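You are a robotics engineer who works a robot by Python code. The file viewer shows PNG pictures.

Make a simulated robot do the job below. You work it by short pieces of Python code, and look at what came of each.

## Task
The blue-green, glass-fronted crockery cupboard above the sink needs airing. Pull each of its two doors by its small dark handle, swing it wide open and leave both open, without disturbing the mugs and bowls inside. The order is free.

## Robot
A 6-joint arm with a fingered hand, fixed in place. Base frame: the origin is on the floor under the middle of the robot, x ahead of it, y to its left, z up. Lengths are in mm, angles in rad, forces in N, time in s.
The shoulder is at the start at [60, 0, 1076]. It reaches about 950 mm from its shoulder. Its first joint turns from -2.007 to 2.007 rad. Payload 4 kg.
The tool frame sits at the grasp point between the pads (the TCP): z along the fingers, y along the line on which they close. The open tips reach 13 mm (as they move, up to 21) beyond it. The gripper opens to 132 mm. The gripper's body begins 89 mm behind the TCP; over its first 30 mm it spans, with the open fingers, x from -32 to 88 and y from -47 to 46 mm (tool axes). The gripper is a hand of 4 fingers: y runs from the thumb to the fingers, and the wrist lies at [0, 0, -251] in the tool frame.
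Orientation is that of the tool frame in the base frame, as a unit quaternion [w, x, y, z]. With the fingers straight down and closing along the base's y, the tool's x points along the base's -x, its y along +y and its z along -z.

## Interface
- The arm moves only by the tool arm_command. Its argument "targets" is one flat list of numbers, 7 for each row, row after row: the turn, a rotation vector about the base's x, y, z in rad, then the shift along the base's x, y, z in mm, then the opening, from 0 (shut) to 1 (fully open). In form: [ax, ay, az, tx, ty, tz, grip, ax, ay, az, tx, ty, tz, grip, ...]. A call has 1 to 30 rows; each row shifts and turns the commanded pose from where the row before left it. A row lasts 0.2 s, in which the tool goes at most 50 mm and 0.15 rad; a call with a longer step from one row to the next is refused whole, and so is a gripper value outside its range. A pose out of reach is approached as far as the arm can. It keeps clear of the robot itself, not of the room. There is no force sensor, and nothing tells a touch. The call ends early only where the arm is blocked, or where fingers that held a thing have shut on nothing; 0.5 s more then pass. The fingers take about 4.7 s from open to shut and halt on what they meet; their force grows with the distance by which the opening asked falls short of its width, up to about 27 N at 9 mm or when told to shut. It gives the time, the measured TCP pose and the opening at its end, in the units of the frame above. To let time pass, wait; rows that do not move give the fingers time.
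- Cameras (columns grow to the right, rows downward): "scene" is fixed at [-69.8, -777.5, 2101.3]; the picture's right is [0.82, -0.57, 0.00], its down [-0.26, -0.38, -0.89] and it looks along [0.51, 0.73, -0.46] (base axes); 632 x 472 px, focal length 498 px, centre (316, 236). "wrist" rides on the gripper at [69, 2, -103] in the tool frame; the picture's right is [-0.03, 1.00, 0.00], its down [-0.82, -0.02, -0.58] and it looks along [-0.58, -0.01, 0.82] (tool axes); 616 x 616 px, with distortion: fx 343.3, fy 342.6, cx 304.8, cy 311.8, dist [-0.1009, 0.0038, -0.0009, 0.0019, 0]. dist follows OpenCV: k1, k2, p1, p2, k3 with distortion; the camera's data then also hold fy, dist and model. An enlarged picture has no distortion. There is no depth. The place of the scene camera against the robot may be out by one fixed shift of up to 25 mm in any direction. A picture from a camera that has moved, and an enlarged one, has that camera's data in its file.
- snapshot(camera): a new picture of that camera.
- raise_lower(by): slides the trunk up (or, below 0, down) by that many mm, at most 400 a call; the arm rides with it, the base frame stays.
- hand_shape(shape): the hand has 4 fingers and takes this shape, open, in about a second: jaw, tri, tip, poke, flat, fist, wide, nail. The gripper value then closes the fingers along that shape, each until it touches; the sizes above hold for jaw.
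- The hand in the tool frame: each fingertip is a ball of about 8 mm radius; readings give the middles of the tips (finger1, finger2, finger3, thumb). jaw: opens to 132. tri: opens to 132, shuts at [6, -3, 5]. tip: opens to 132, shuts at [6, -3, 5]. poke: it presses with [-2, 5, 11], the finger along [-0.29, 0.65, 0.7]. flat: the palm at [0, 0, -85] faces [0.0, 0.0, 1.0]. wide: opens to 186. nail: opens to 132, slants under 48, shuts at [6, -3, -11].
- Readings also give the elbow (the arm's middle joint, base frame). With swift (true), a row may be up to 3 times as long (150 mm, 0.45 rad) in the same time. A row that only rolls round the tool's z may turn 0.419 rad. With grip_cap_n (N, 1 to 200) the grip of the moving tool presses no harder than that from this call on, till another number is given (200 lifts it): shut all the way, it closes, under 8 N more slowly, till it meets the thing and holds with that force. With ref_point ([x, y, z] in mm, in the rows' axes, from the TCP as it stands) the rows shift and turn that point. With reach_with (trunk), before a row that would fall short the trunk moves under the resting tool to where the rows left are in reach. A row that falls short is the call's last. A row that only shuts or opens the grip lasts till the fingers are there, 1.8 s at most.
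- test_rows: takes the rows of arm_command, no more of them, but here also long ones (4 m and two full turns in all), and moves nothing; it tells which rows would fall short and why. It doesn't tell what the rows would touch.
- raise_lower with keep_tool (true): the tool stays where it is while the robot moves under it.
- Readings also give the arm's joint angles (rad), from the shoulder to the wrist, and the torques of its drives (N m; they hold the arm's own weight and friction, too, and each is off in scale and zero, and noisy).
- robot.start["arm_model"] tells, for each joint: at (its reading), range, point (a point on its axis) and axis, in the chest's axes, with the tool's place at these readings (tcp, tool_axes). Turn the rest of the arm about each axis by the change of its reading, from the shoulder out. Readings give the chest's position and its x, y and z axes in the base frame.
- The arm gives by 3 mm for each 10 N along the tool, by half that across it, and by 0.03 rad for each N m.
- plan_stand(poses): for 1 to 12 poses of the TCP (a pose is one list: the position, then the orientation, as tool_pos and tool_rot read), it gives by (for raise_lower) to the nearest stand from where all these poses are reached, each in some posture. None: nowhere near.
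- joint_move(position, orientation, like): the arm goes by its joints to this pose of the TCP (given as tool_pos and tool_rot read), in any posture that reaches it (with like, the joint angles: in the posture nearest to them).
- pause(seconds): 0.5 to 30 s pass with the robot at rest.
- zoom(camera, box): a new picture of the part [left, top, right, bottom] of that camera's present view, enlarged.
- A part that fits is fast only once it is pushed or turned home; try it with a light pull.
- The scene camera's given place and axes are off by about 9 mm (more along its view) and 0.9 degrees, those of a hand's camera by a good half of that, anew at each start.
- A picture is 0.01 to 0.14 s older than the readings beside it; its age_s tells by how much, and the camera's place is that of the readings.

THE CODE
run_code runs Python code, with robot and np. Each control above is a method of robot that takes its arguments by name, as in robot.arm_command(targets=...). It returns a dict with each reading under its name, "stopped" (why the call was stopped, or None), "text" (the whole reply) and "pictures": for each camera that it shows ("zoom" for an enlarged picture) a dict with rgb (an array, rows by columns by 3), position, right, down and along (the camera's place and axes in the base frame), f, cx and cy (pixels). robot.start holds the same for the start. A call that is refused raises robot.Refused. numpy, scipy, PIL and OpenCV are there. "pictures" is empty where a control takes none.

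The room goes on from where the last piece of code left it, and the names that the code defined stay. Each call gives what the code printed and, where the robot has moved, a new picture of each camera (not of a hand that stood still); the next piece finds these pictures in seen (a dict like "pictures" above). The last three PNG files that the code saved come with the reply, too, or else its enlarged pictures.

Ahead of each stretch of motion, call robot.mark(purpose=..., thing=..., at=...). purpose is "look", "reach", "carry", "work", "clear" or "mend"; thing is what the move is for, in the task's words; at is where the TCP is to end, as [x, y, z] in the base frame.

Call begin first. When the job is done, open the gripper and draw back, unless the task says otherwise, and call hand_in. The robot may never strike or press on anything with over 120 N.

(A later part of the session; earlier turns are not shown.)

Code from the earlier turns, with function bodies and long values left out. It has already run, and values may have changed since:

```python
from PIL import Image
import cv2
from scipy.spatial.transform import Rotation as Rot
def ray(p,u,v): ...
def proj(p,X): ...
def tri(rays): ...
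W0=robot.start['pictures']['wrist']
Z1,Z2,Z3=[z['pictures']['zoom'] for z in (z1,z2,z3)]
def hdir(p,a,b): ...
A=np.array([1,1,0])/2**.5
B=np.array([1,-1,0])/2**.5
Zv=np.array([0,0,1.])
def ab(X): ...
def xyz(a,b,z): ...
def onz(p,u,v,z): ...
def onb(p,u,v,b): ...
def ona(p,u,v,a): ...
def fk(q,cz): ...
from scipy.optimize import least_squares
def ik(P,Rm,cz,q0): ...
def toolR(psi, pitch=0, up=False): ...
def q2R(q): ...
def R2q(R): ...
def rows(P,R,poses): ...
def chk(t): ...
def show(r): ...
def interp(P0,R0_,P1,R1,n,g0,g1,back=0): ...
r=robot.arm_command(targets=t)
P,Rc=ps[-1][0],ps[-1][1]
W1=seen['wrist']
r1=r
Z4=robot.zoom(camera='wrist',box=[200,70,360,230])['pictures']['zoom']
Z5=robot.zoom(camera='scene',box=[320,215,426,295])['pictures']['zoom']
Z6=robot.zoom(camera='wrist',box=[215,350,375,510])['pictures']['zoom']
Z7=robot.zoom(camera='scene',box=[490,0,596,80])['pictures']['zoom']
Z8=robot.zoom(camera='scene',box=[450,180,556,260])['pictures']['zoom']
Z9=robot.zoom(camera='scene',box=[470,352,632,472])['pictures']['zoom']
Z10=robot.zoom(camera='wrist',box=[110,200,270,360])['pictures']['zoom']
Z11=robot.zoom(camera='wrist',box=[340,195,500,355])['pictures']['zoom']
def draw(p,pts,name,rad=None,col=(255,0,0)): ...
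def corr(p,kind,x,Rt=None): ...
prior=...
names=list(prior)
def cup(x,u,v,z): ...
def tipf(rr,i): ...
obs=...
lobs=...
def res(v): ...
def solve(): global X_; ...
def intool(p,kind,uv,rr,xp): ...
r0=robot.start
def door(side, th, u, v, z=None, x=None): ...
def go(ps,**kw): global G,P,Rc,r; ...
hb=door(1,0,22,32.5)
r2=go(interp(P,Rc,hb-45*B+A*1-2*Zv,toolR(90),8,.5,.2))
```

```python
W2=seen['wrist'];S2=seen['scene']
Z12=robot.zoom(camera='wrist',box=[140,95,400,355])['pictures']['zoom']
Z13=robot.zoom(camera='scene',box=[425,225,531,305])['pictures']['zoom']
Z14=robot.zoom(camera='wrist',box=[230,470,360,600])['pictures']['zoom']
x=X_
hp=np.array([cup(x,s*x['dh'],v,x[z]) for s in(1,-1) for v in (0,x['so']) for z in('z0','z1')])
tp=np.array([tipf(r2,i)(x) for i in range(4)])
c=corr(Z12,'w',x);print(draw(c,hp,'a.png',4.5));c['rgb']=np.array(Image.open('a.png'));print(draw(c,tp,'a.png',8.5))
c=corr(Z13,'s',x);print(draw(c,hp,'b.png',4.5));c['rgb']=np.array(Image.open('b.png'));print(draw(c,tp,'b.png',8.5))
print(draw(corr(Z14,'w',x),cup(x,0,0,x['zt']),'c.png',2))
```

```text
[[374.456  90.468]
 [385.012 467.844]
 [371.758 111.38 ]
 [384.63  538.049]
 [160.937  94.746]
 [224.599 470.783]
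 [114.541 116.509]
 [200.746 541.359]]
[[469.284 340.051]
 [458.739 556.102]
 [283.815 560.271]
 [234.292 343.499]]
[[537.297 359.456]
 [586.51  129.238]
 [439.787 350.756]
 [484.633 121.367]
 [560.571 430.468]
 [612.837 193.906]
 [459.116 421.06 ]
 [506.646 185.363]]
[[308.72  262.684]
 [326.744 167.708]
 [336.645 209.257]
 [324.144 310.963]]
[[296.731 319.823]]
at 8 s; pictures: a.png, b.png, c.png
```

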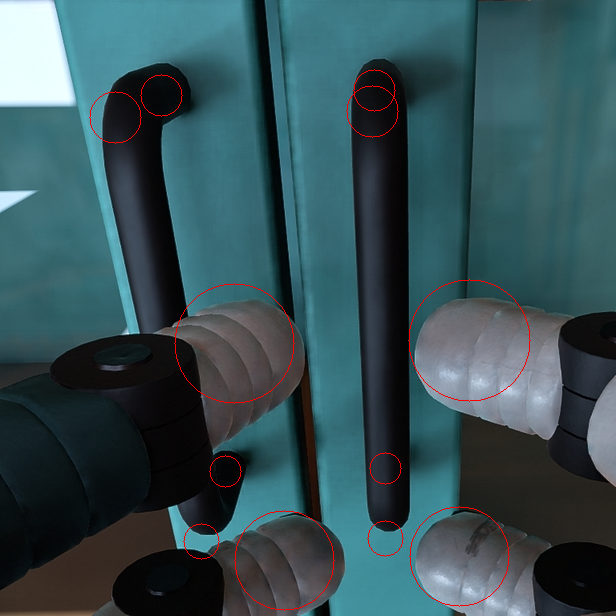

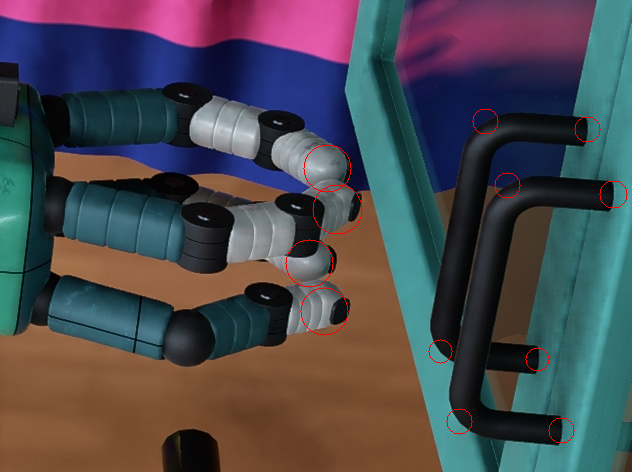

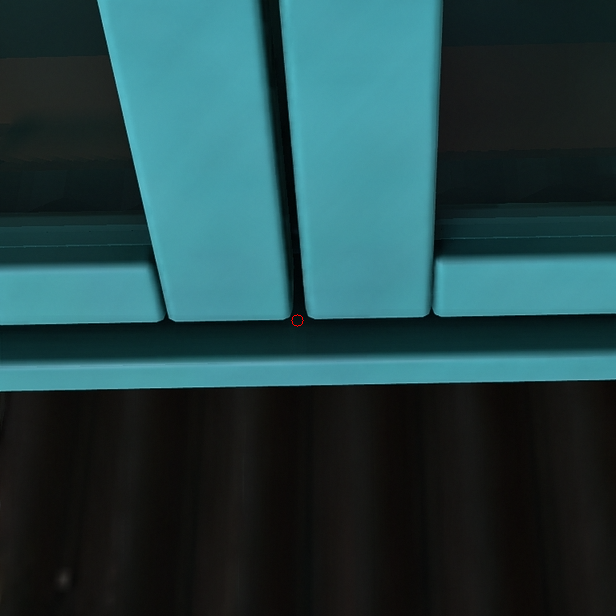

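```python
obs+=[(Z12,'w',(379,84),lambda x:cup(x,x['dh'],0,x['z0']),3),(Z12,'w',(165,88),lambda x:cup(x,-x['dh'],0,x['z0']),3),(Z12,'w',(226,469),lambda x:cup(x,-x['dh'],0,x['z1']),3),
(Z14,'w',(299,320),lambda x:cup(x,0,0,x['zt']),3),
(Z12,'w',(470,352),tipf(r2,0),8),(Z12,'w',(462,558),tipf(r2,1),8),(Z12,'w',(297,561),tipf(r2,2),8),(Z12,'w',(248,355),tipf(r2,3),8),
(Z13,'s',(311,261),tipf(r2,0),4),(Z13,'s',(325,164),tipf(r2,1),4),(Z13,'s',(338,204),tipf(r2,2),4),(Z13,'s',(326,305),tipf(r2,3),4)]
solve()
for k in ('wx','wy','wz'):prior[k]=(0,6)
solve()
```

```text
{'sx': (0.81, 3.88), 'sy': (13.67, 2.42), 'sz': (-11.28, 4.8), 'srx': (0.34, 0.12), 'sry': (0.08, 0.21), 'srz': (0.25, 0.13), 'wx': (4.23, 0.49), 'wy': (2.93, 1.1), 'wz': (7.97, 1.67), 'wrx': (0.26, 0.1), 'wry': (0.6, 0.13), 'wrz': (-0.12, 0.1), 'ty': (-0.32, 0.42), 'tz': (-1.08, 1.76), 'tx': (0.55, 0.36), 'ac': (280.93, 0.6), 'bf': (755.31, 1.93), 'yaw': (0.02, 0.22), 'w': (450.34, 3.12), 'zt': (2015.71, 2.07), 'zb': (1421.09, 1.62), 'dh': (22.14, 0.19), 'z0': (1536.05, 0.65), 'z1': (1627.36, 0.68), 'so': (32.61, 0.48), 'hb': (5.0, 5.0)}
[ 1.   0.6  0.7 -0.1  0.1  0.9 -0.   0.2  0.5 -0.4 -0.2 -0.7  0.3 -0.9  0.5 -0.6  0.1  0.6  0.8 -0.7 -0.   1.3 -1.2 -0.8 -0.4 -0.3  1.1 -0.8  0.4
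  0.   0.2  0.2  0.  -0.4 -0.4 -0.5 -0.8 -0.5 -0.6  0.6 -0.5  0.7 -0.4  0.8  0.2 -0.1 -0.2  0.1  0.1 -1.  -0.2 -0.2 -1.2 -0.  -1.1 -1.  -0.5 -0.3
  0.5  0.4 -0.3  0.7 -0.4  0.7  0.  -0.  -0.1  0.8 -0.7  0.5  0.4 -0.2  0.  -0.1  0.   0.8  0.4 -0.6  0.1]
{'sx': (1.33, 3.93), 'sy': (13.69, 2.42), 'sz': (-10.99, 4.8), 'srx': (0.34, 0.12), 'sry': (0.09, 0.21), 'srz': (0.25, 0.13), 'wx': (4.28, 0.49), 'wy': (2.65, 1.17), 'wz': (8.59, 1.79), 'wrx': (0.26, 0.1), 'wry': (0.58, 0.13), 'wrz': (-0.13, 0.1), 'ty': (-0.37, 0.42), 'tz': (-0.61, 1.87), 'tx': (0.53, 0.36), 'ac': (280.93, 0.6), 'bf': (755.77, 2.03), 'yaw': (0.03, 0.22), 'w': (450.17, 3.12), 'zt': (2015.58, 2.07), 'zb': (1421.21, 1.62), 'dh': (22.13, 0.19), 'z0': (1536.17, 0.65), 'z1': (1627.41, 0.68), 'so': (32.6, 0.48), 'hb': (5.0, 5.0)}
[ 0.9  0.6  0.7 -0.2  0.1  0.9 -0.   0.2  0.4 -0.4 -0.2 -0.7  0.3 -0.9  0.5 -0.6  0.1  0.6  0.8 -0.8 -0.   1.3 -1.2 -0.8 -0.4 -0.3  1.1 -0.8  0.4
 -0.   0.3  0.2  0.  -0.3 -0.4 -0.5 -0.8 -0.5 -0.6  0.6 -0.5  0.7 -0.5  0.8  0.2 -0.1 -0.2  0.2  0.1 -1.1 -0.3 -0.3 -1.2 -0.1 -1.1 -1.  -0.5 -0.3
  0.5  0.4 -0.3  0.7 -0.4  0.7  0.  -0.  -0.2  0.8 -0.7  0.5  0.3 -0.2  0.  -0.1  0.   0.8  0.4 -0.5  0.1]
at 8 s; pictures: none, as the robot has not moved
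```

```python
print('DIP15',intool(W2,'w',(391,333),r2,-9),intool(W2,'w',(203,337),r2,-9),intool(W2,'w',(408,231),r2,28),intool(W2,'w',(183,241),r2,28),'PIP',intool(W2,'w',(515,286),r2,29),intool(W2,'w',(128,413),r2,-8))
print('DIP66',intool(W1,'w',(457,342),r1,-9),intool(W1,'w',(140,346),r1,-9),intool(W1,'w',(490,235),r1,28),intool(W1,'w',(118,248),r1,28),'PIP',intool(W1,'w',(590,300),r1,29))
print('DIP132',intool(W0,'w',(513,345),r0,-9),intool(W0,'w',(85,351),r0,-9),intool(W0,'w',(558,240),r0,28),intool(W0,'w',(33,250),r0,28),'PIP',intool(W0,'w',(600,303),r0,29))
print('tip132',intool(W0,'w',(490,325),r0,-18.5),intool(W0,'w',(110,332),r0,-18.5),intool(W0,'w',(521,237),r0,18.5),intool(W0,'w',(76,246),r0,18.5))
Rm=q2R(r2['tool_rot'])
for nm,s_,w_ in (('thumb DIP',(268,312),(183,265)),('thumb ball',(188,337),(62,330))):
    X,e=tri([ray(corr(Z13,'s',X_),*s_),ray(corr(W2,'w',X_),*w_)]);print(nm,Rm.T@(X-r2['tool_pos']),e)
Image.fromarray(W0['rgb']).resize((1232,1232)).save('a.png')
```

```text
DIP15 [ -9.   31.8 -11.2] [ -9.  -29.6 -11.7] [ 28.   30.4 -16.2] [ 28.  -25.8 -19.8] PIP [ 29.   43.  -45.5] [ -8.  -41.7 -43.7]
DIP66 [ -9.   50.6 -16.5] [ -9.  -51.8 -16.1] [ 28.   50.2 -17.8] [ 28.  -44.4 -21.8] PIP [ 29.   54.7 -50.3]
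DIP132 [ -9.   74.3 -15.9] [ -9.  -67.3 -15.3] [ 28.   74.9 -16.2] [ 28.  -68.8 -15.4] PIP [ 29.   62.6 -48.2]
tip132 [-18.5  79.8   7.4] [-18.5 -72.2   7.2] [18.5 80.7  8.2] [ 18.5 -72.9   8.5]
thumb DIP [ 17.952 -28.395 -15.348] [np.float64(1.2950017207434534), np.float64(1.2950017207436668)]
thumb ball [ 18.063 -47.866 -43.32 ] [np.float64(0.688810591253748), np.float64(0.6888105912541221)]
at 8 s; pictures: a.png
```

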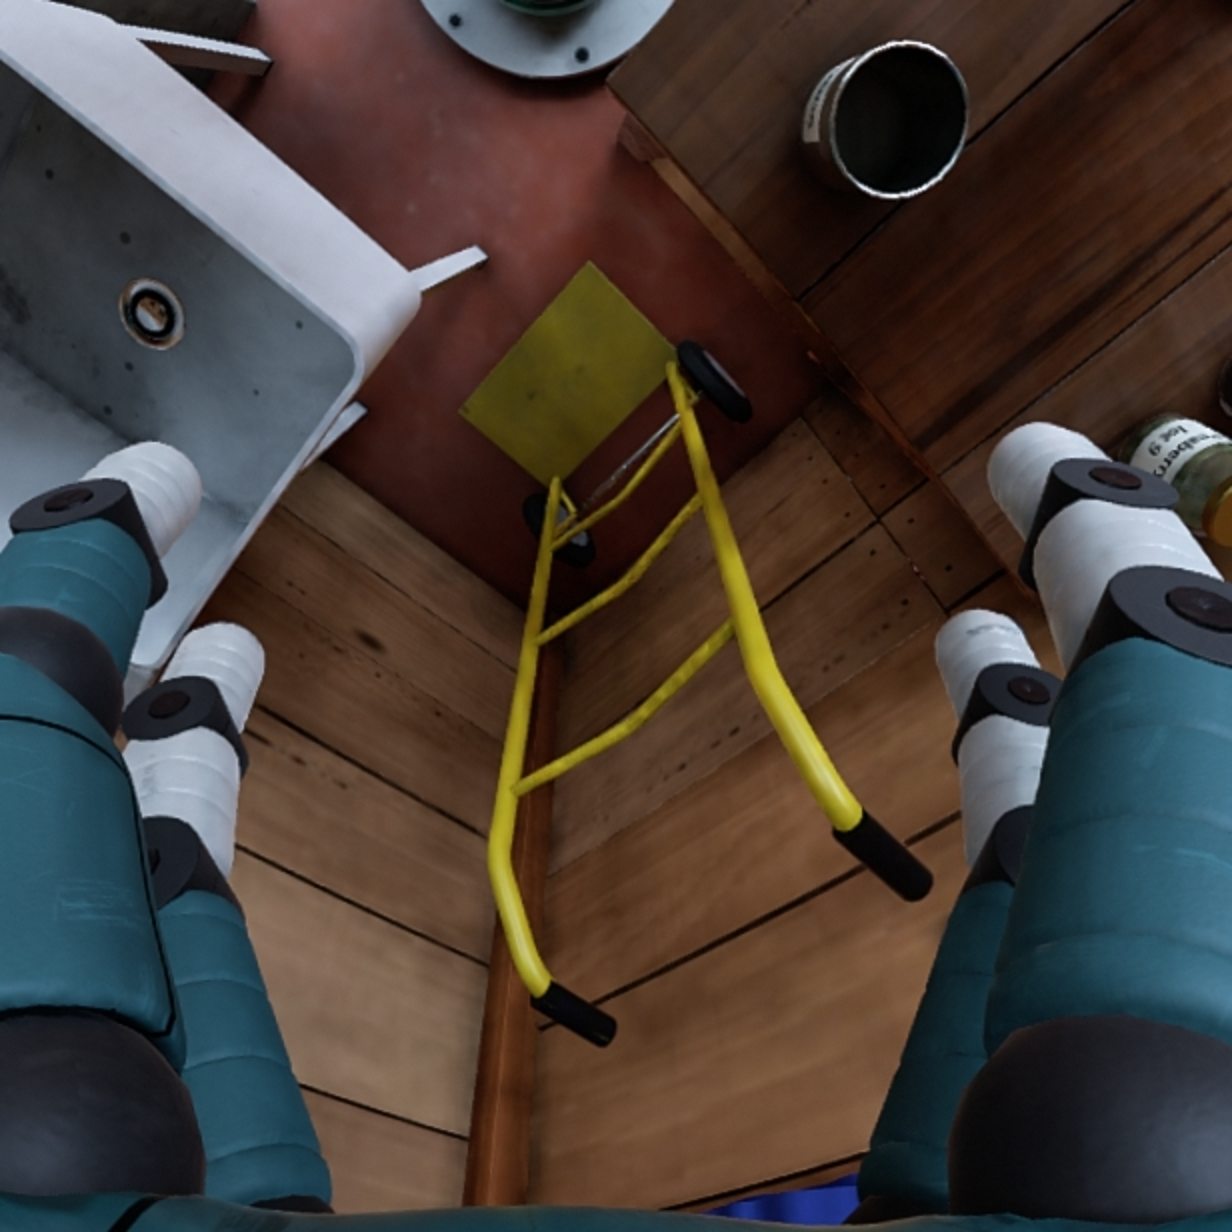

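```python
SH=np.array([59,-1.5,1276.2])
def fingers(op):
    ty=op/2+8;T=[12.5,41,74];out=[]
    D=(np.interp(ty,T,[28,50,70]),np.interp(ty,T,[-14,-17,-17]));Pp=(np.interp(ty,T,[44,56,61]),np.interp(ty,T,[-44,-49,-48]))
    for sx,sy in((1,1),(-1,1),(-1,-1),(1,-1)):
        K=np.array([[18*sx,sy*ty,5,8.2],[18*sx,sy*D[0],D[1],10.3],[18*sx,sy*Pp[0],Pp[1],11.3],[16*sx,sy*30,-92,12]])
        out.append(np.vstack([np.linspace(K[i],K[i+1],12) for i in range(3)]))
    return np.array(out)
def doorframe(side,th):
    o=door(side,th,0,0);return o,np.stack([door(side,th,1,0)-o,door(side,th,0,1)-o,Zv],1)
def clear(p,R,op,side,th):
    F=fingers(op);o,E=doorframe(side,th);L=(F[...,:3]@R.T+p-o)@E
    d=np.hypot(np.maximum(0,np.maximum(1.5-L[...,0],L[...,0]-450)),np.maximum(0,np.maximum(L[...,1],-22-L[...,1])))-F[...,3]
    bar=np.hypot(L[...,0]-22.1,L[...,1]-32.6)-F[...,3]-4.7
    return d.min().round(1),bar.min(1).round(1)
def pose(side,th,psi,pitch,by,bz):
    R=toolR(psi,pitch);return door(side,th,22.1,32.6)-R@np.array([0,by,bz]),R
for pitch in (0,15,25):
  for th in (80,85,88,90,92):
    for psi in range(120,0,-1):
        p,R=pose(1,th,psi,pitch,-61,5)
        if np.linalg.norm(p-251*R[:,2]-SH)<685:break
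    print(pitch,th,psi,clear(p,R,132,1,th),ik(p,R,1276.2,[0,1,0,.6,-1.7,.7,0]))
```

```text
0 80 69 (np.float64(9.3), array([113.9, 113.9,  -0.4,  -0.4])) (array([-0.748,  0.844,  0.   ,  0.602, -1.518,  1.171, -0.136]), np.float64(1.9349366323460513e-13))
0 85 61 (np.float64(4.2), array([113.9, 113.9,  -0.4,  -0.4])) (array([-0.74 ,  0.855,  0.   ,  0.58 , -1.487,  1.025, -0.16 ]), np.float64(2.966605958701629e-13))
0 88 55 (np.float64(-0.1), array([113.9, 113.9,  -0.4,  -0.4])) (array([-0.725,  0.833,  0.   ,  0.624, -1.481,  0.905, -0.145]), np.float64(1.2699147699202664e-12))
0 90 52 (np.float64(-2.8), array([113.9, 113.9,  -0.4,  -0.4])) (array([-0.715,  0.851,  0.   ,  0.588, -1.453,  0.845, -0.177]), np.float64(1.7596754852493192e-11))
0 92 48 (np.float64(-6.3), array([113.9, 113.9,  -0.4,  -0.4])) (array([-0.699,  0.845,  0.   ,  0.599, -1.437,  0.76 , -0.184]), np.float64(7.561434423802072e-13))
15 80 75 (np.float64(11.0), array([109.7, 114.9,   0.9,  -1.7])) (array([-0.74 ,  0.957,  0.   ,  0.587, -1.837,  1.268,  0.055]), np.float64(4.070666601193654e-13))
15 85 66 (np.float64(5.4), array([109.7, 114.9,   0.9,  -1.7])) (array([-0.738,  0.941,  0.   ,  0.621, -1.858,  1.119,  0.121]), np.float64(2.2732373616634574e-13))
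15 88 61 (np.float64(2.0), array([109.7, 114.9,   0.9,  -1.7])) (array([-0.73 ,  0.948,  0.   ,  0.607, -1.868,  1.026,  0.144]), np.float64(4.482806559537087e-13))
15 90 57 (np.float64(-1.0), array([109.7, 114.9,   0.9,  -1.7])) (array([-0.72 ,  0.937,  0.   ,  0.631, -1.891,  0.954,  0.187]), np.float64(2.6719646369082655e-13))
15 92 54 (np.float64(-3.8), array([109.7, 114.9,   0.9,  -1.7])) (array([-0.711,  0.956,  0.   ,  0.591, -1.89 ,  0.889,  0.186]), np.float64(4.594910857363958e-13))
25 80 77 (np.float64(11.0), array([105. , 113.7,   2.2,  -2.7])) (array([-0.718,  1.015,  0.   ,  0.602, -2.035,  1.326,  0.17 ]), np.float64(2.555391137683215e-12))
25 85 68 (np.float64(5.9), array([105. , 113.7,   2.2,  -2.7])) (array([-0.719,  1.013,  0.   ,  0.607, -2.067,  1.188,  0.249]), np.float64(1.7760525345422404e-13))
25 88 62 (np.float64(2.0), array([105. , 113.7,   2.2,  -2.7])) (array([-0.712,  1.   ,  0.   ,  0.635, -2.104,  1.098,  0.323]), np.float64(1.844196911718064e-12))
25 90 59 (np.float64(-0.4), array([105. , 113.7,   2.2,  -2.7])) (array([-0.706,  1.021,  0.   ,  0.59 , -2.112,  1.036,  0.334]), np.float64(1.0974737877699566e-11))
25 92 55 (np.float64(-3.4), array([105. , 113.7,   2.2,  -2.7])) (array([-0.696,  1.018,  0.   ,  0.597, -2.145,  0.97 ,  0.388]), np.float64(1.2460794493436707e-13))
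at 8 s; pictures: none, as the robot has not moved
```

```python
def sync():
    global P,Rc
    P=np.array(r['tool_pos'],float);Rc=q2R(r['tool_rot'])
sync()
p,R=pose(1,0,90,0,0,2.5)
print(ab(p))
ps=interp(P,Rc,p,R,4,.2,.2)+[(p,R,0)]
r3=go(ps)
Z15=robot.zoom(camera='scene',box=[440,225,546,305])['pictures']['zoom']
```

```text
[ 303.045  720.68  1581.794]
5 rows; max rot 0.001 max shift 11.6
stopped None clock 11.0 ab [ 302.9  722.  1582. ] open 4.8
psi 90.08 pitch 0.15 q [0.236, 0.443, 0.0, 1.356, -1.927, 0.597, 0.419] tau [-0.41, -14.2, 0.45, -6.41, -1.04, -0.06, 0.17] chest [-1.2, -1.9, 1276.2] tips [[17.8, 8.8, 4.3], [-17.7, 9.1, 5.1], [-18.2, -10.3, 4.7], [17.9, -10.1, 5.3]]
pos err [-0.1  1.3  0.2]
at 11 s; pictures: scene, wrist, 026_zoom.png
```

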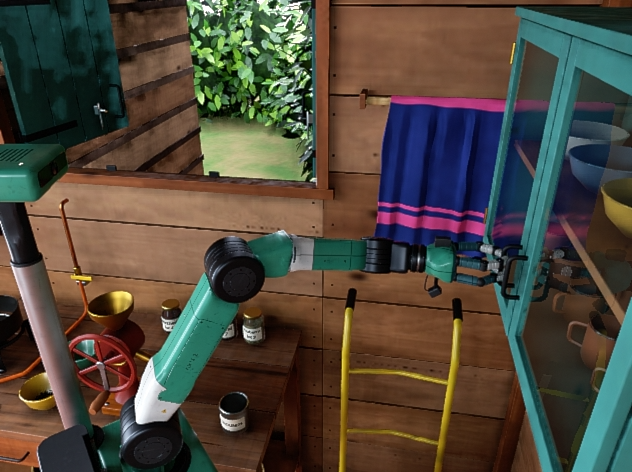

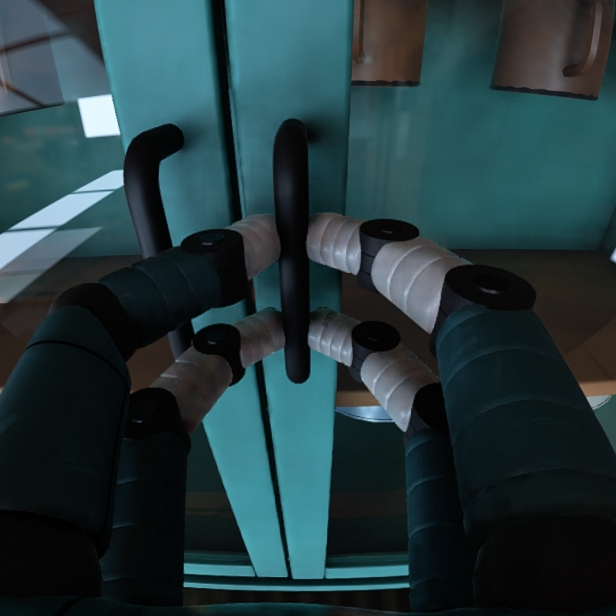

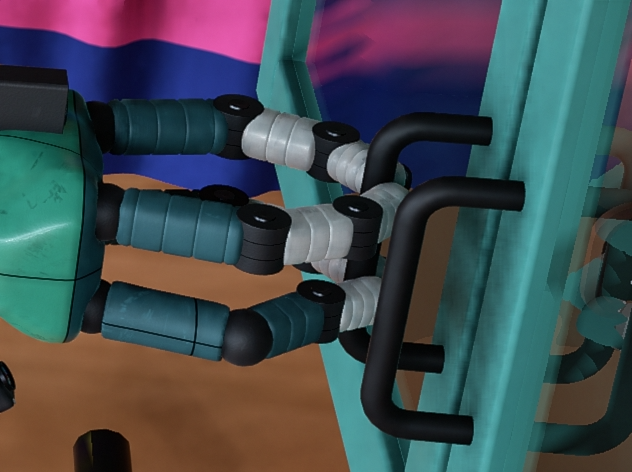

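```python
pe,Re=pose(1,87,63,15,-61,5)
robot.mark(purpose='work',thing='left cupboard door, by its handle',at=[float(x) for x in pe])
ths=[.5,1.3,2.5,4,6,8.5,11.5,14.5,17.5,20.5,23.5,26.5,29.5,32.5,35.5,38.5,41.5,44.5,47.5,50,52]
ps=[pose(1,t,90+4*t/52,0,0,2.5)+(0,) for t in ths]
q=r['joint angles']
for t,(p,R,g) in zip(ths,ps):
    q,e=ik(p,R,1276.2,q)
    assert e<1
print(q,clear(p,R,6,1,52))
r4=go(ps)
```

```text
[-0.571  0.377  0.     1.461 -1.609  1.431  0.269] (np.float64(13.3), array([-1.6, -1.6, -1.6, -1.6]))
21 rows; max rot 0.004 max shift 22.5
stopped stopped in row 9: the held thing left the tool; the commanded pose is now the measured one clock 13.4 ab [ 329.1  604.  1580. ] open 0.0
psi 91.46 pitch 0.0 q [0.03, 0.246, 0.0, 1.66, -1.888, 0.836, 0.456] tau [1.29, -11.17, 0.8, -6.19, -1.24, 0.31, 0.1] chest [-0.8, -1.7, 1276.2] tips [[18.3, 5.5, 4.7], [-18.7, 5.8, 3.6], [-17.5, -2.9, 4.0], [18.6, -3.7, 4.5]]
pos err [-162.1  209.2   -1.8]
at 13 s; pictures: scene, wrist
```

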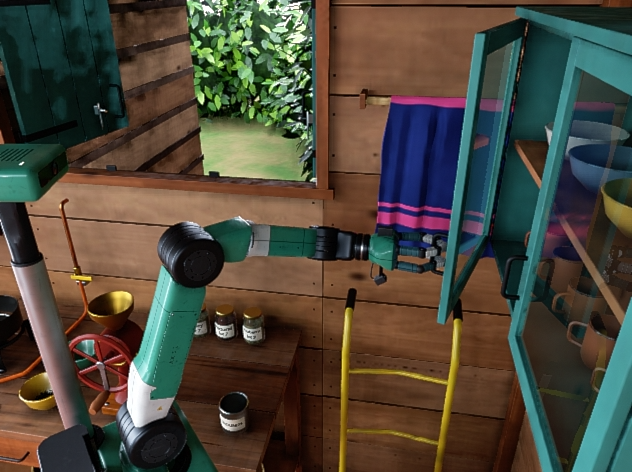

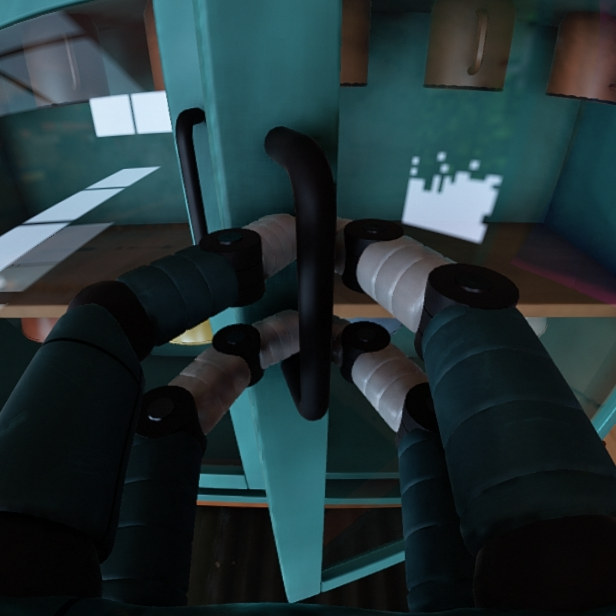

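```python
sync()
W4=seen['wrist'];S4=seen['scene']
def wire(side,th,x=None):
    x=x or X_;L=[]
    for v in (0,-20):
        c=[door(side,th,u,v,z,x) for u,z in((1.5,x['zb']),(x['w'],x['zb']),(x['w'],x['zt']),(1.5,x['zt']),(1.5,x['zb']))];L.append(c)
    L.append([door(side,th,x['dh'],v,z,x) for v,z in((0,x['z0']),(x['so'],x['z0']),(x['so'],x['z1']),(0,x['z1']))])
    return L
def overlay(p,kind,items,name,sc=1):
    c=corr(p,kind,X_);im=cv2.resize(np.ascontiguousarray(p['rgb']),None,fx=sc,fy=sc,interpolation=cv2.INTER_CUBIC)
    for side,th in items:
        for l in wire(side,th):
            for a_,b_ in zip(l[:-1],l[1:]):
                pts=np.linspace(a_,b_,40);d=pts-c['position']
                ok=(d@c['along'])/np.linalg.norm(d,axis=1)>.58
                if ok.sum()<2: continue
                uv=(proj(c,pts[ok])*sc*16).astype(np.int32)
                cv2.polylines(im,[uv],False,(255,0,0),1,cv2.LINE_AA,4)
    Image.fromarray(im).save(name)
Z16=robot.zoom(camera='scene',box=[450,0,556,80])['pictures']['zoom']
Z17=robot.zoom(camera='scene',box=[385,220,535,332])['pictures']['zoom']
Z18=robot.zoom(camera='wrist',box=[150,110,470,430])['pictures']['zoom']
```

```text
at 13 s; pictures: 030_zoom.png, 031_zoom.png, 032_zoom.png
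```

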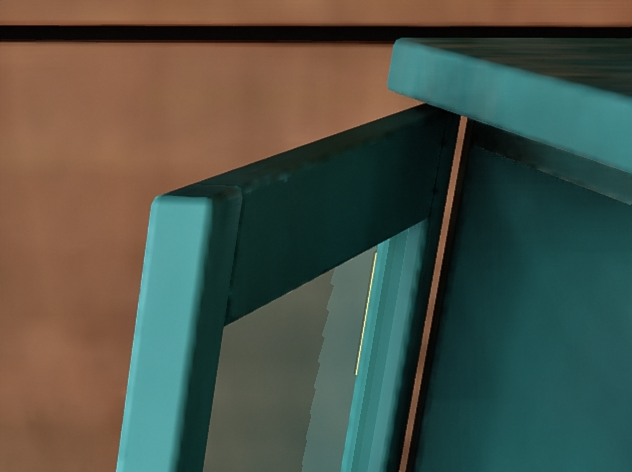

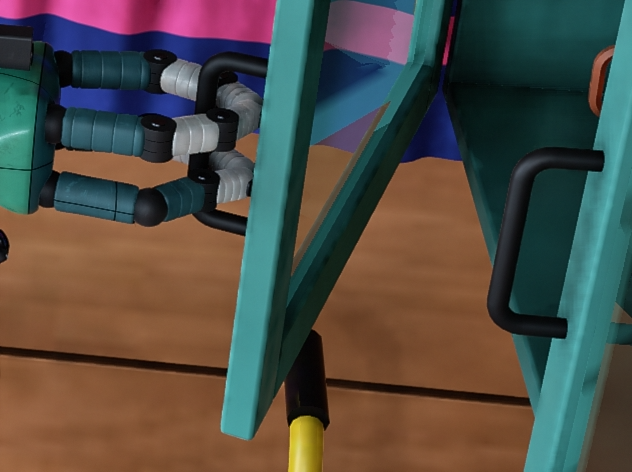

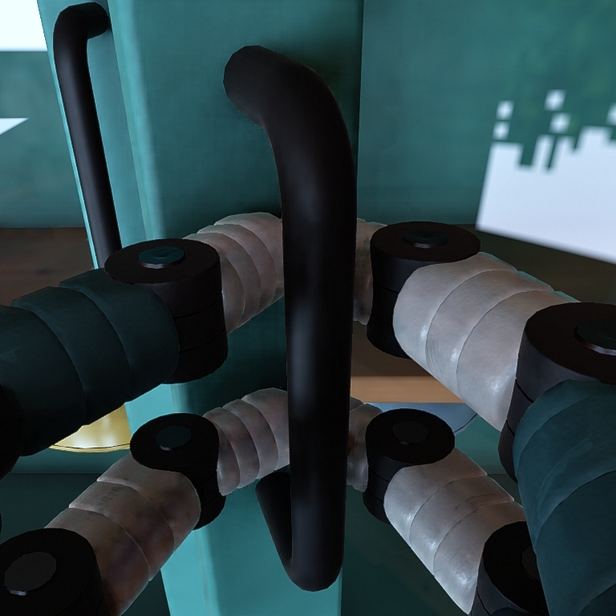

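```python
prior['t4']=(19,10);prior['th']=(20,5);names=list(prior)
obs+=[(Z16,'s',(152,196),lambda x:door(1,x['t4'],1.5,0,x['zt'],x),3),(Z16,'s',(211,197),lambda x:door(1,x['t4'],1.5,-x['th'],x['zt'],x),3),
(Z17,'s',(221,433),lambda x:door(1,x['t4'],1.5,0,x['zb'],x),3),(Z17,'s',(252,441),lambda x:door(1,x['t4'],1.5,-x['th'],x['zb'],x),3),
(Z18,'w',(251,78),lambda x:door(1,x['t4'],x['dh'],0,x['z0'],x),4),(Z18,'w',(275,488),lambda x:door(1,x['t4'],x['dh'],0,x['z1'],x),4)]
solve()
print('bar in tool',Rc.T@(door(1,X_['t4'],22.1,32.6)-P),clear(P,Rc,0,1,X_['t4']))
overlay(Z18,'w',[(1,X_['t4']),(-1,0)],'a.png');overlay(S4,'s',[(1,X_['t4']),(-1,0)],'b.png',2)
```

```text
{'sx': (0.2, 3.65), 'sy': (13.72, 2.37), 'sz': (-10.59, 4.69), 'srx': (0.36, 0.12), 'sry': (0.18, 0.18), 'srz': (0.32, 0.11), 'wx': (4.15, 0.48), 'wy': (2.56, 1.16), 'wz': (8.45, 1.78), 'wrx': (0.29, 0.09), 'wry': (0.64, 0.13), 'wrz': (-0.1, 0.1), 'ty': (-0.29, 0.42), 'tz': (-0.28, 1.86), 'tx': (0.57, 0.35), 'ac': (281.09, 0.58), 'bf': (756.21, 2.0), 'yaw': (0.17, 0.2), 'w': (450.38, 3.09), 'zt': (2015.62, 2.0), 'zb': (1421.71, 1.28), 'dh': (22.21, 0.18), 'z0': (1535.92, 0.59), 'z1': (1627.17, 0.62), 'so': (32.61, 0.47), 'hb': (5.0, 5.0), 't4': (18.9, 0.14), 'th': (16.43, 0.96)}
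[ 1.   0.6  0.7 -0.1  0.   0.9 -0.1  0.2  0.3 -0.4 -0.2 -0.6  0.3 -0.7  0.5 -0.7  0.1  0.5  0.7 -0.7  0.   1.3 -1.2 -0.9 -0.4 -0.2  0.9 -0.9  0.3
  0.1  0.1  0.2 -0.2 -0.5 -0.4 -0.5 -0.5 -0.9 -0.5  0.4 -0.3  0.6 -0.3  0.7  0.3 -0.3 -0.2  0.   0.1 -1.  -0.2 -0.3 -1.2 -0.1 -1.1 -1.  -0.5 -0.3
  0.4  0.3 -0.3  0.7 -0.4  0.7  0.2 -0.1  0.4  0.4 -0.8  0.2 -0.8  0.7 -0.5 -0.1 -0.7  0.5  0.3  0.3  0.   1.1 -0.6  1.   0.8 -0.1  0.  -0.1 -0.
  1.   0.7 -0.5  0.1]
bar in tool [ -1.544   6.862 -17.564] (np.float64(-1.6), array([ 3.1,  3.1, 13.3, 13.3]))
at 13 s; pictures: a.png, b.png
```

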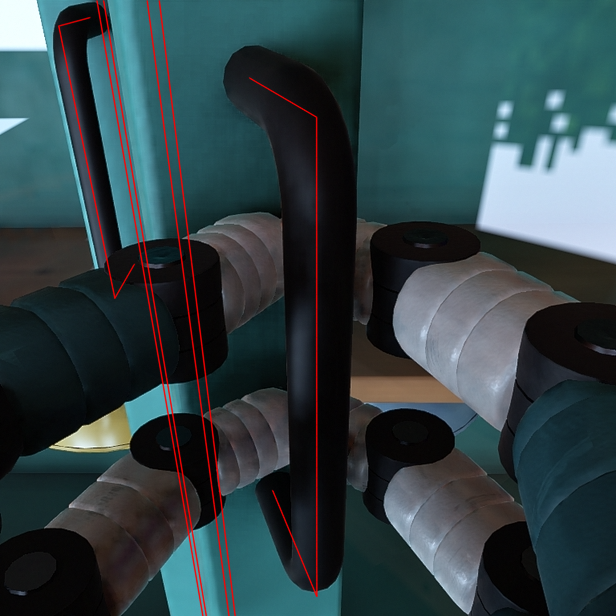

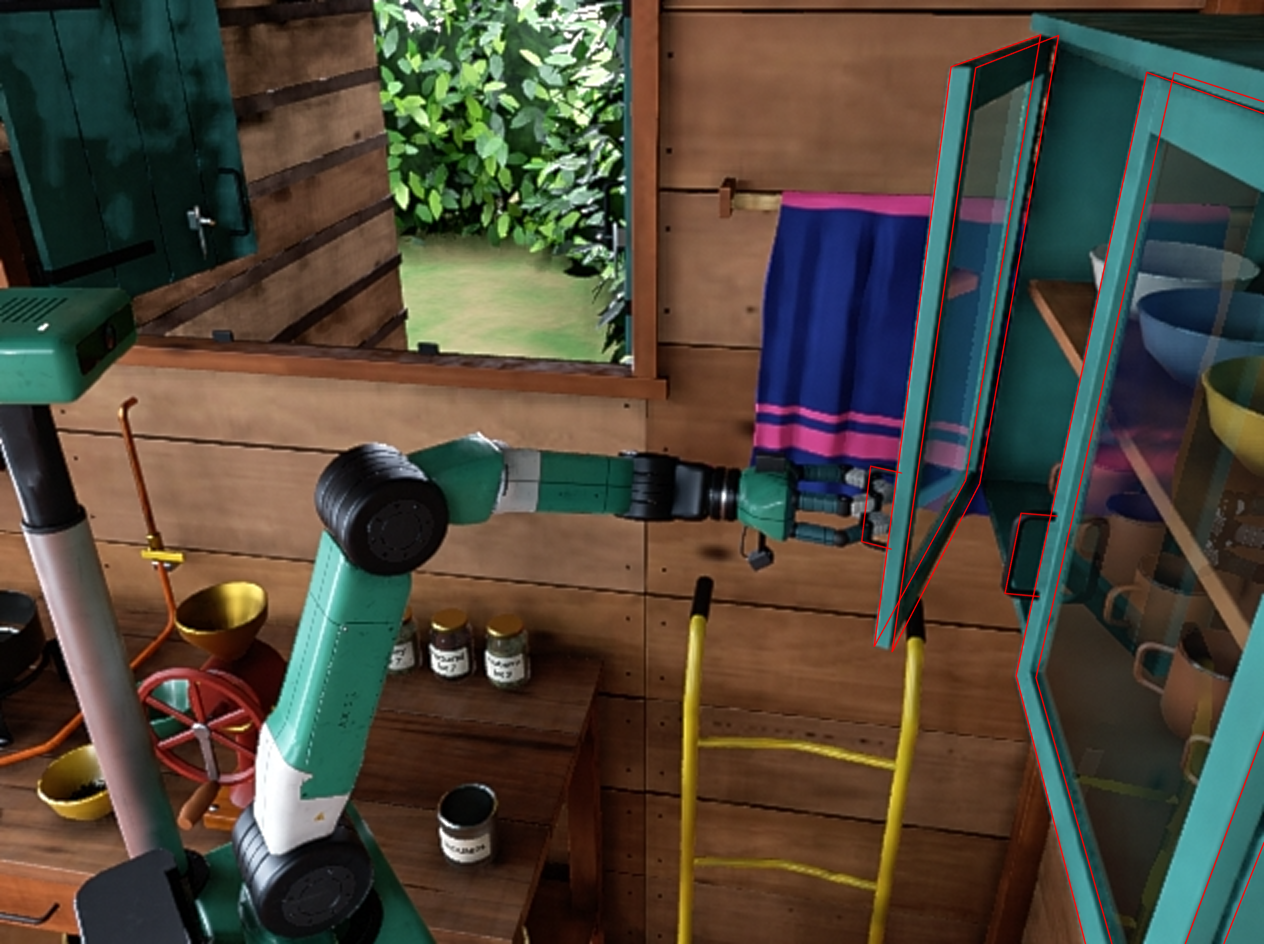

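```python
def barpos(op,s):
    ty=op/2+8;T=[5,12.5,41,74]
    D=np.array([-np.interp(ty,T,[22.5,28,50,70]),np.interp(ty,T,[-12,-14,-17,-17])]);tip=np.array([-ty,5.])
    u=(D-tip)/np.linalg.norm(D-tip);n=np.array([-u[1],u[0]])
    return tip+s*u+13.2*n
thA=[19,21,23.5,26.5,29.5,32.5,35.5,38.5,41.5,44.3,47,49.5,52,54.3,56.5,58.5,60.5,62.3,64,65.5,67,68]
opA=[0]*8+[5.3*i for i in range(1,15)]
thB=[69,70.2,71.5,72.8,74.1,75.4,76.7,78,79.3,80.6,81.9,83.2,84.4,85.4,86]
opB=[min(132,opA[-1]+5.3*i) for i in range(1,16)]
def hookpose(th,op):
    psi=np.interp(th,[18,45,56,62,68,74,80,86],[91.5,96,95,92,88,82,74,64.5]);pit=np.interp(th,[40,75],[0,13])
    by,bz=barpos(op,np.interp(th,[18,50,75,86],[7,5,3,0]))
    if op<1:by=0
    return pose(1,th,psi,pit,by,bz)+(op/132,)
q=r['joint angles']
for th,op in zip(thA+thB,opA+opB):
    p,R,g=hookpose(th,op);q,e=ik(p,R,1276.2,q)
    print(th,round(op),ab(p).round(),clear(p,R,op,1,th),np.linalg.norm(p-251*R[:,2]-SH).round(),q.round(2),round(e,1))
t=rows(P,Rc,[hookpose(*a) for a in list(zip(thA+thB,opA+opB))[::2]]);print(robot.test_rows(targets=t)['text'])
```

```text
19 0 [ 336.  595. 1582.] (np.float64(8.6), array([2.5, 2.5, 2.5, 2.5])) 525.0 [-0.    0.24  0.    1.66 -1.87  0.87  0.45] 0.0
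21 0 [ 342.  581. 1582.] (np.float64(8.5), array([2.4, 2.4, 2.4, 2.4])) 522.0 [-0.04  0.23  0.    1.68 -1.85  0.91  0.44] 0.0
23.5 0 [ 351.  564. 1582.] (np.float64(8.6), array([2.3, 2.3, 2.3, 2.3])) 519.0 [-0.08  0.23  0.    1.69 -1.83  0.95  0.43] 0.0
26.5 0 [ 362.  545. 1582.] (np.float64(8.6), array([2.3, 2.3, 2.3, 2.3])) 517.0 [-0.14  0.22  0.    1.7  -1.8   1.01  0.41] 0.0
29.5 0 [ 374.  525. 1582.] (np.float64(8.7), array([2.2, 2.2, 2.2, 2.2])) 518.0 [-0.19  0.22  0.    1.7  -1.77  1.07  0.4 ] 0.0
32.5 0 [ 386.  507. 1582.] (np.float64(8.7), array([2.1, 2.1, 2.1, 2.1])) 520.0 [-0.25  0.23  0.    1.69 -1.74  1.13  0.38] 0.0
35.5 0 [ 400.  489. 1582.] (np.float64(8.8), array([2., 2., 2., 2.])) 525.0 [-0.31  0.24  0.    1.67 -1.71  1.19  0.36] 0.0
38.5 0 [ 415.  472. 1582.] (np.float64(9.0), array([1.9, 1.9, 1.9, 1.9])) 531.0 [-0.36  0.26  0.    1.64 -1.68  1.25  0.35] 0.0
41.5 5 [ 435.  456. 1582.] (np.float64(10.2), array([ 6.9,  6.7, -0.1,  0.1])) 541.0 [-0.41  0.3   0.    1.59 -1.67  1.31  0.33] 0.0
44.3 11 [ 452.  441. 1582.] (np.float64(10.0), array([10.6, 10.1, -0.5,  0.1])) 550.0 [-0.46  0.34  0.    1.55 -1.67  1.36  0.33] 0.0
47 16 [ 470.  428. 1582.] (np.float64(9.8), array([14.8, 14.1, -0.6,  0.2])) 558.0 [-0.49  0.37  0.    1.51 -1.67  1.4   0.32] 0.0
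49.5 21 [ 487.  417. 1582.] (np.float64(9.7), array([19.2, 18.4, -0.7,  0.4])) 567.0 [-0.53  0.4   0.    1.47 -1.68  1.43  0.31] 0.0
52 26 [ 505.  406. 1582.] (np.float64(9.7), array([23.7, 22.8, -0.9,  0.5])) 577.0 [-0.56  0.44  0.    1.42 -1.69  1.46  0.3 ] 0.0
54.3 32 [ 521.  396. 1582.] (np.float64(9.6), array([28.3, 27.4, -0.9,  0.6])) 587.0 [-0.58  0.48  0.    1.37 -1.69  1.49  0.29] 0.0
56.5 37 [ 538.  388. 1582.] (np.float64(9.6), array([32.9, 32. , -1. ,  0.7])) 596.0 [-0.6   0.52  0.    1.31 -1.7   1.5   0.27] 0.0
58.5 42 [ 554.  380. 1582.] (np.float64(9.6), array([37.6, 36.8, -1. ,  0.8])) 603.0 [-0.62  0.55  0.    1.27 -1.71  1.5   0.26] 0.0
60.5 48 [ 569.  373. 1582.] (np.float64(9.3), array([42.4, 41.6, -1. ,  0.8])) 611.0 [-0.64  0.58  0.    1.23 -1.72  1.5   0.25] 0.0
62.3 53 [ 584.  366. 1582.] (np.float64(8.9), array([47.2, 46.4, -1.1,  0.9])) 618.0 [-0.65  0.61  0.    1.18 -1.74  1.5   0.23] 0.0
64 58 [ 598.  360. 1582.] (np.float64(8.5), array([52.1, 51.3, -1.1,  0.9])) 625.0 [-0.66  0.64  0.    1.14 -1.75  1.49  0.22] 0.0
65.5 64 [ 611.  356. 1582.] (np.float64(8.2), array([57. , 56.2, -1. ,  0.9])) 631.0 [-0.67  0.66  0.    1.1  -1.76  1.49  0.21] 0.0
67 69 [ 624.  351. 1582.] (np.float64(8.1), array([61.8, 61.1, -1. ,  0.8])) 637.0 [-0.68  0.69  0.    1.05 -1.77  1.48  0.19] 0.0
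68 74 [ 634.  347. 1582.] (np.float64(8.4), array([66.6, 66. , -0.8,  0.7])) 642.0 [-0.69  0.71  0.    1.01 -1.77  1.47  0.18] 0.0
69 80 [ 643.  344. 1582.] (np.float64(8.6), array([71.5, 71. , -0.7,  0.6])) 646.0 [-0.69  0.73  0.    0.99 -1.78  1.46  0.17] 0.0
70.2 85 [ 654.  340. 1582.] (np.float64(8.7), array([76.4, 75.9, -0.5,  0.4])) 650.0 [-0.7   0.75  0.    0.95 -1.79  1.44  0.16] 0.0
71.5 90 [ 666.  336. 1582.] (np.float64(8.9), array([81.3, 80.9, -0.4,  0.3])) 655.0 [-0.71  0.77  0.    0.92 -1.8   1.42  0.15] 0.0
72.8 95 [ 677.  331. 1582.] (np.float64(9.0), array([86.2, 85.9, -0.2,  0.1])) 659.0 [-0.71  0.8   0.    0.87 -1.81  1.41  0.14] 0.0
74.1 101 [ 689.  327. 1581.] (np.float64(9.2), array([91. , 91. , -0.1, -0. ])) 664.0 [-0.72  0.82  0.    0.83 -1.81  1.38  0.13] 0.0
75.4 106 [ 700.  323. 1581.] (np.float64(9.3), array([95.6, 96. ,  0.1, -0.2])) 667.0 [-0.72  0.84  0.    0.8  -1.82  1.36  0.12] 0.0
76.7 111 [ 712.  318. 1581.] (np.float64(9.4), array([100. , 100.8,   0.4,  -0.4])) 671.0 [-0.73  0.86  0.    0.76 -1.82  1.33  0.11] 0.0
78 117 [ 724.  314. 1581.] (np.float64(9.5), array([102.8, 105.6,   0.6,  -0.5])) 675.0 [-0.73  0.88  0.    0.72 -1.81  1.3   0.09] 0.0
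79.3 122 [ 735.  310. 1581.] (np.float64(9.3), array([105.6, 109.9,   0.9,  -0.7])) 678.0 [-0.74  0.9   0.    0.67 -1.81  1.27  0.08] 0.0
80.6 127 [ 746.  305. 1580.] (np.float64(8.9), array([108.4, 113. ,   1.1,  -0.8])) 682.0 [-0.74  0.93  0.    0.63 -1.8   1.24  0.06] 0.0
81.9 132 [ 757.  301. 1580.] (np.float64(8.5), array([111.1, 115.6,   1.3,  -1. ])) 684.0 [-0.74  0.94  0.    0.59 -1.8   1.2   0.05] 0.0
83.2 132 [ 766.  298. 1580.] (np.float64(7.0), array([111.3, 115.8,   1.4,  -1. ])) 684.0 [-0.74  0.94  0.    0.59 -1.8   1.16  0.06] 0.0
84.4 132 [ 774.  295. 1580.] (np.float64(5.6), array([111.5, 116.1,   1.4,  -0.9])) 685.0 [-0.74  0.95  0.    0.58 -1.8   1.13  0.06] 0.0
85.4 132 [ 780.  294. 1580.] (np.float64(4.5), array([111.7, 116.3,   1.5,  -0.9])) 685.0 [-0.74  0.95  0.    0.58 -1.8   1.1   0.07] 0.0
86 132 [ 784.  293. 1580.] (np.float64(3.8), array([111.9, 116.4,   1.6,  -0.9])) 685.0 [-0.74  0.95  0.    0.57 -1.8   1.08  0.07] 0.0
every row is in reach
fingertips at the last pose, as now bent (base frame): [[772.0, 349.0, 1565.0], [763.0, 352.0, 1600.0], [760.0, 345.0, 1600.0], [768.0, 341.0, 1565.0]]
at 13 s; pictures: scene, wrist
```

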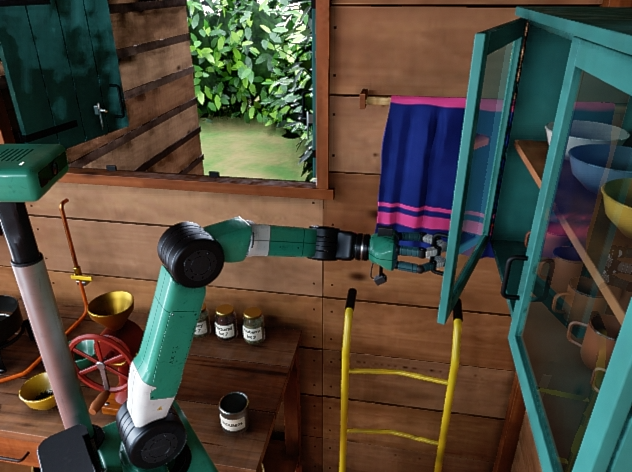

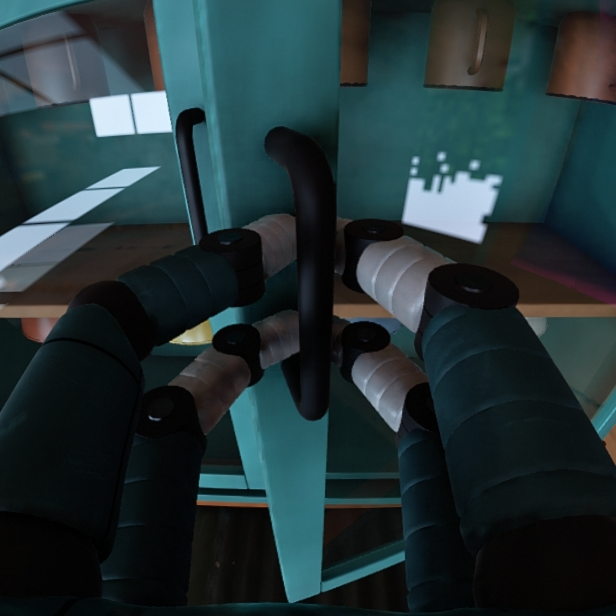

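```python
r5=go([hookpose(*a) for a in zip(thA,opA)])
Z19=robot.zoom(camera='scene',box=[200,0,600,300])['pictures']['zoom']
overlay(Z19,'s',[(1,68)],'a.png',2)
W5=robot.snapshot(camera='wrist')['pictures']['wrist'];overlay(W5,'w',[(1,68)],'b.png',2)
```

```text
22 rows; max rot 0.023 max shift 25.6
stopped None clock 18.2 ab [ 633.4  347.  1584.6] open 73.1
psi 88.33 pitch 10.2 q [-0.686, 0.716, 0.0, 1.0, -1.766, 1.471, 0.166] tau [1.04, -17.66, 0.95, -5.65, -1.75, 0.06, 0.09] chest [-1.1, -1.7, 1276.2] tips [[17.2, 45.1, 5.5], [-18.0, 44.0, 5.2], [-17.6, -44.9, 5.4], [18.2, -45.6, 4.6]]
pos err [-0.2 -0.4  2.6]
at 18 s; pictures: scene, wrist, a.png, b.png
```

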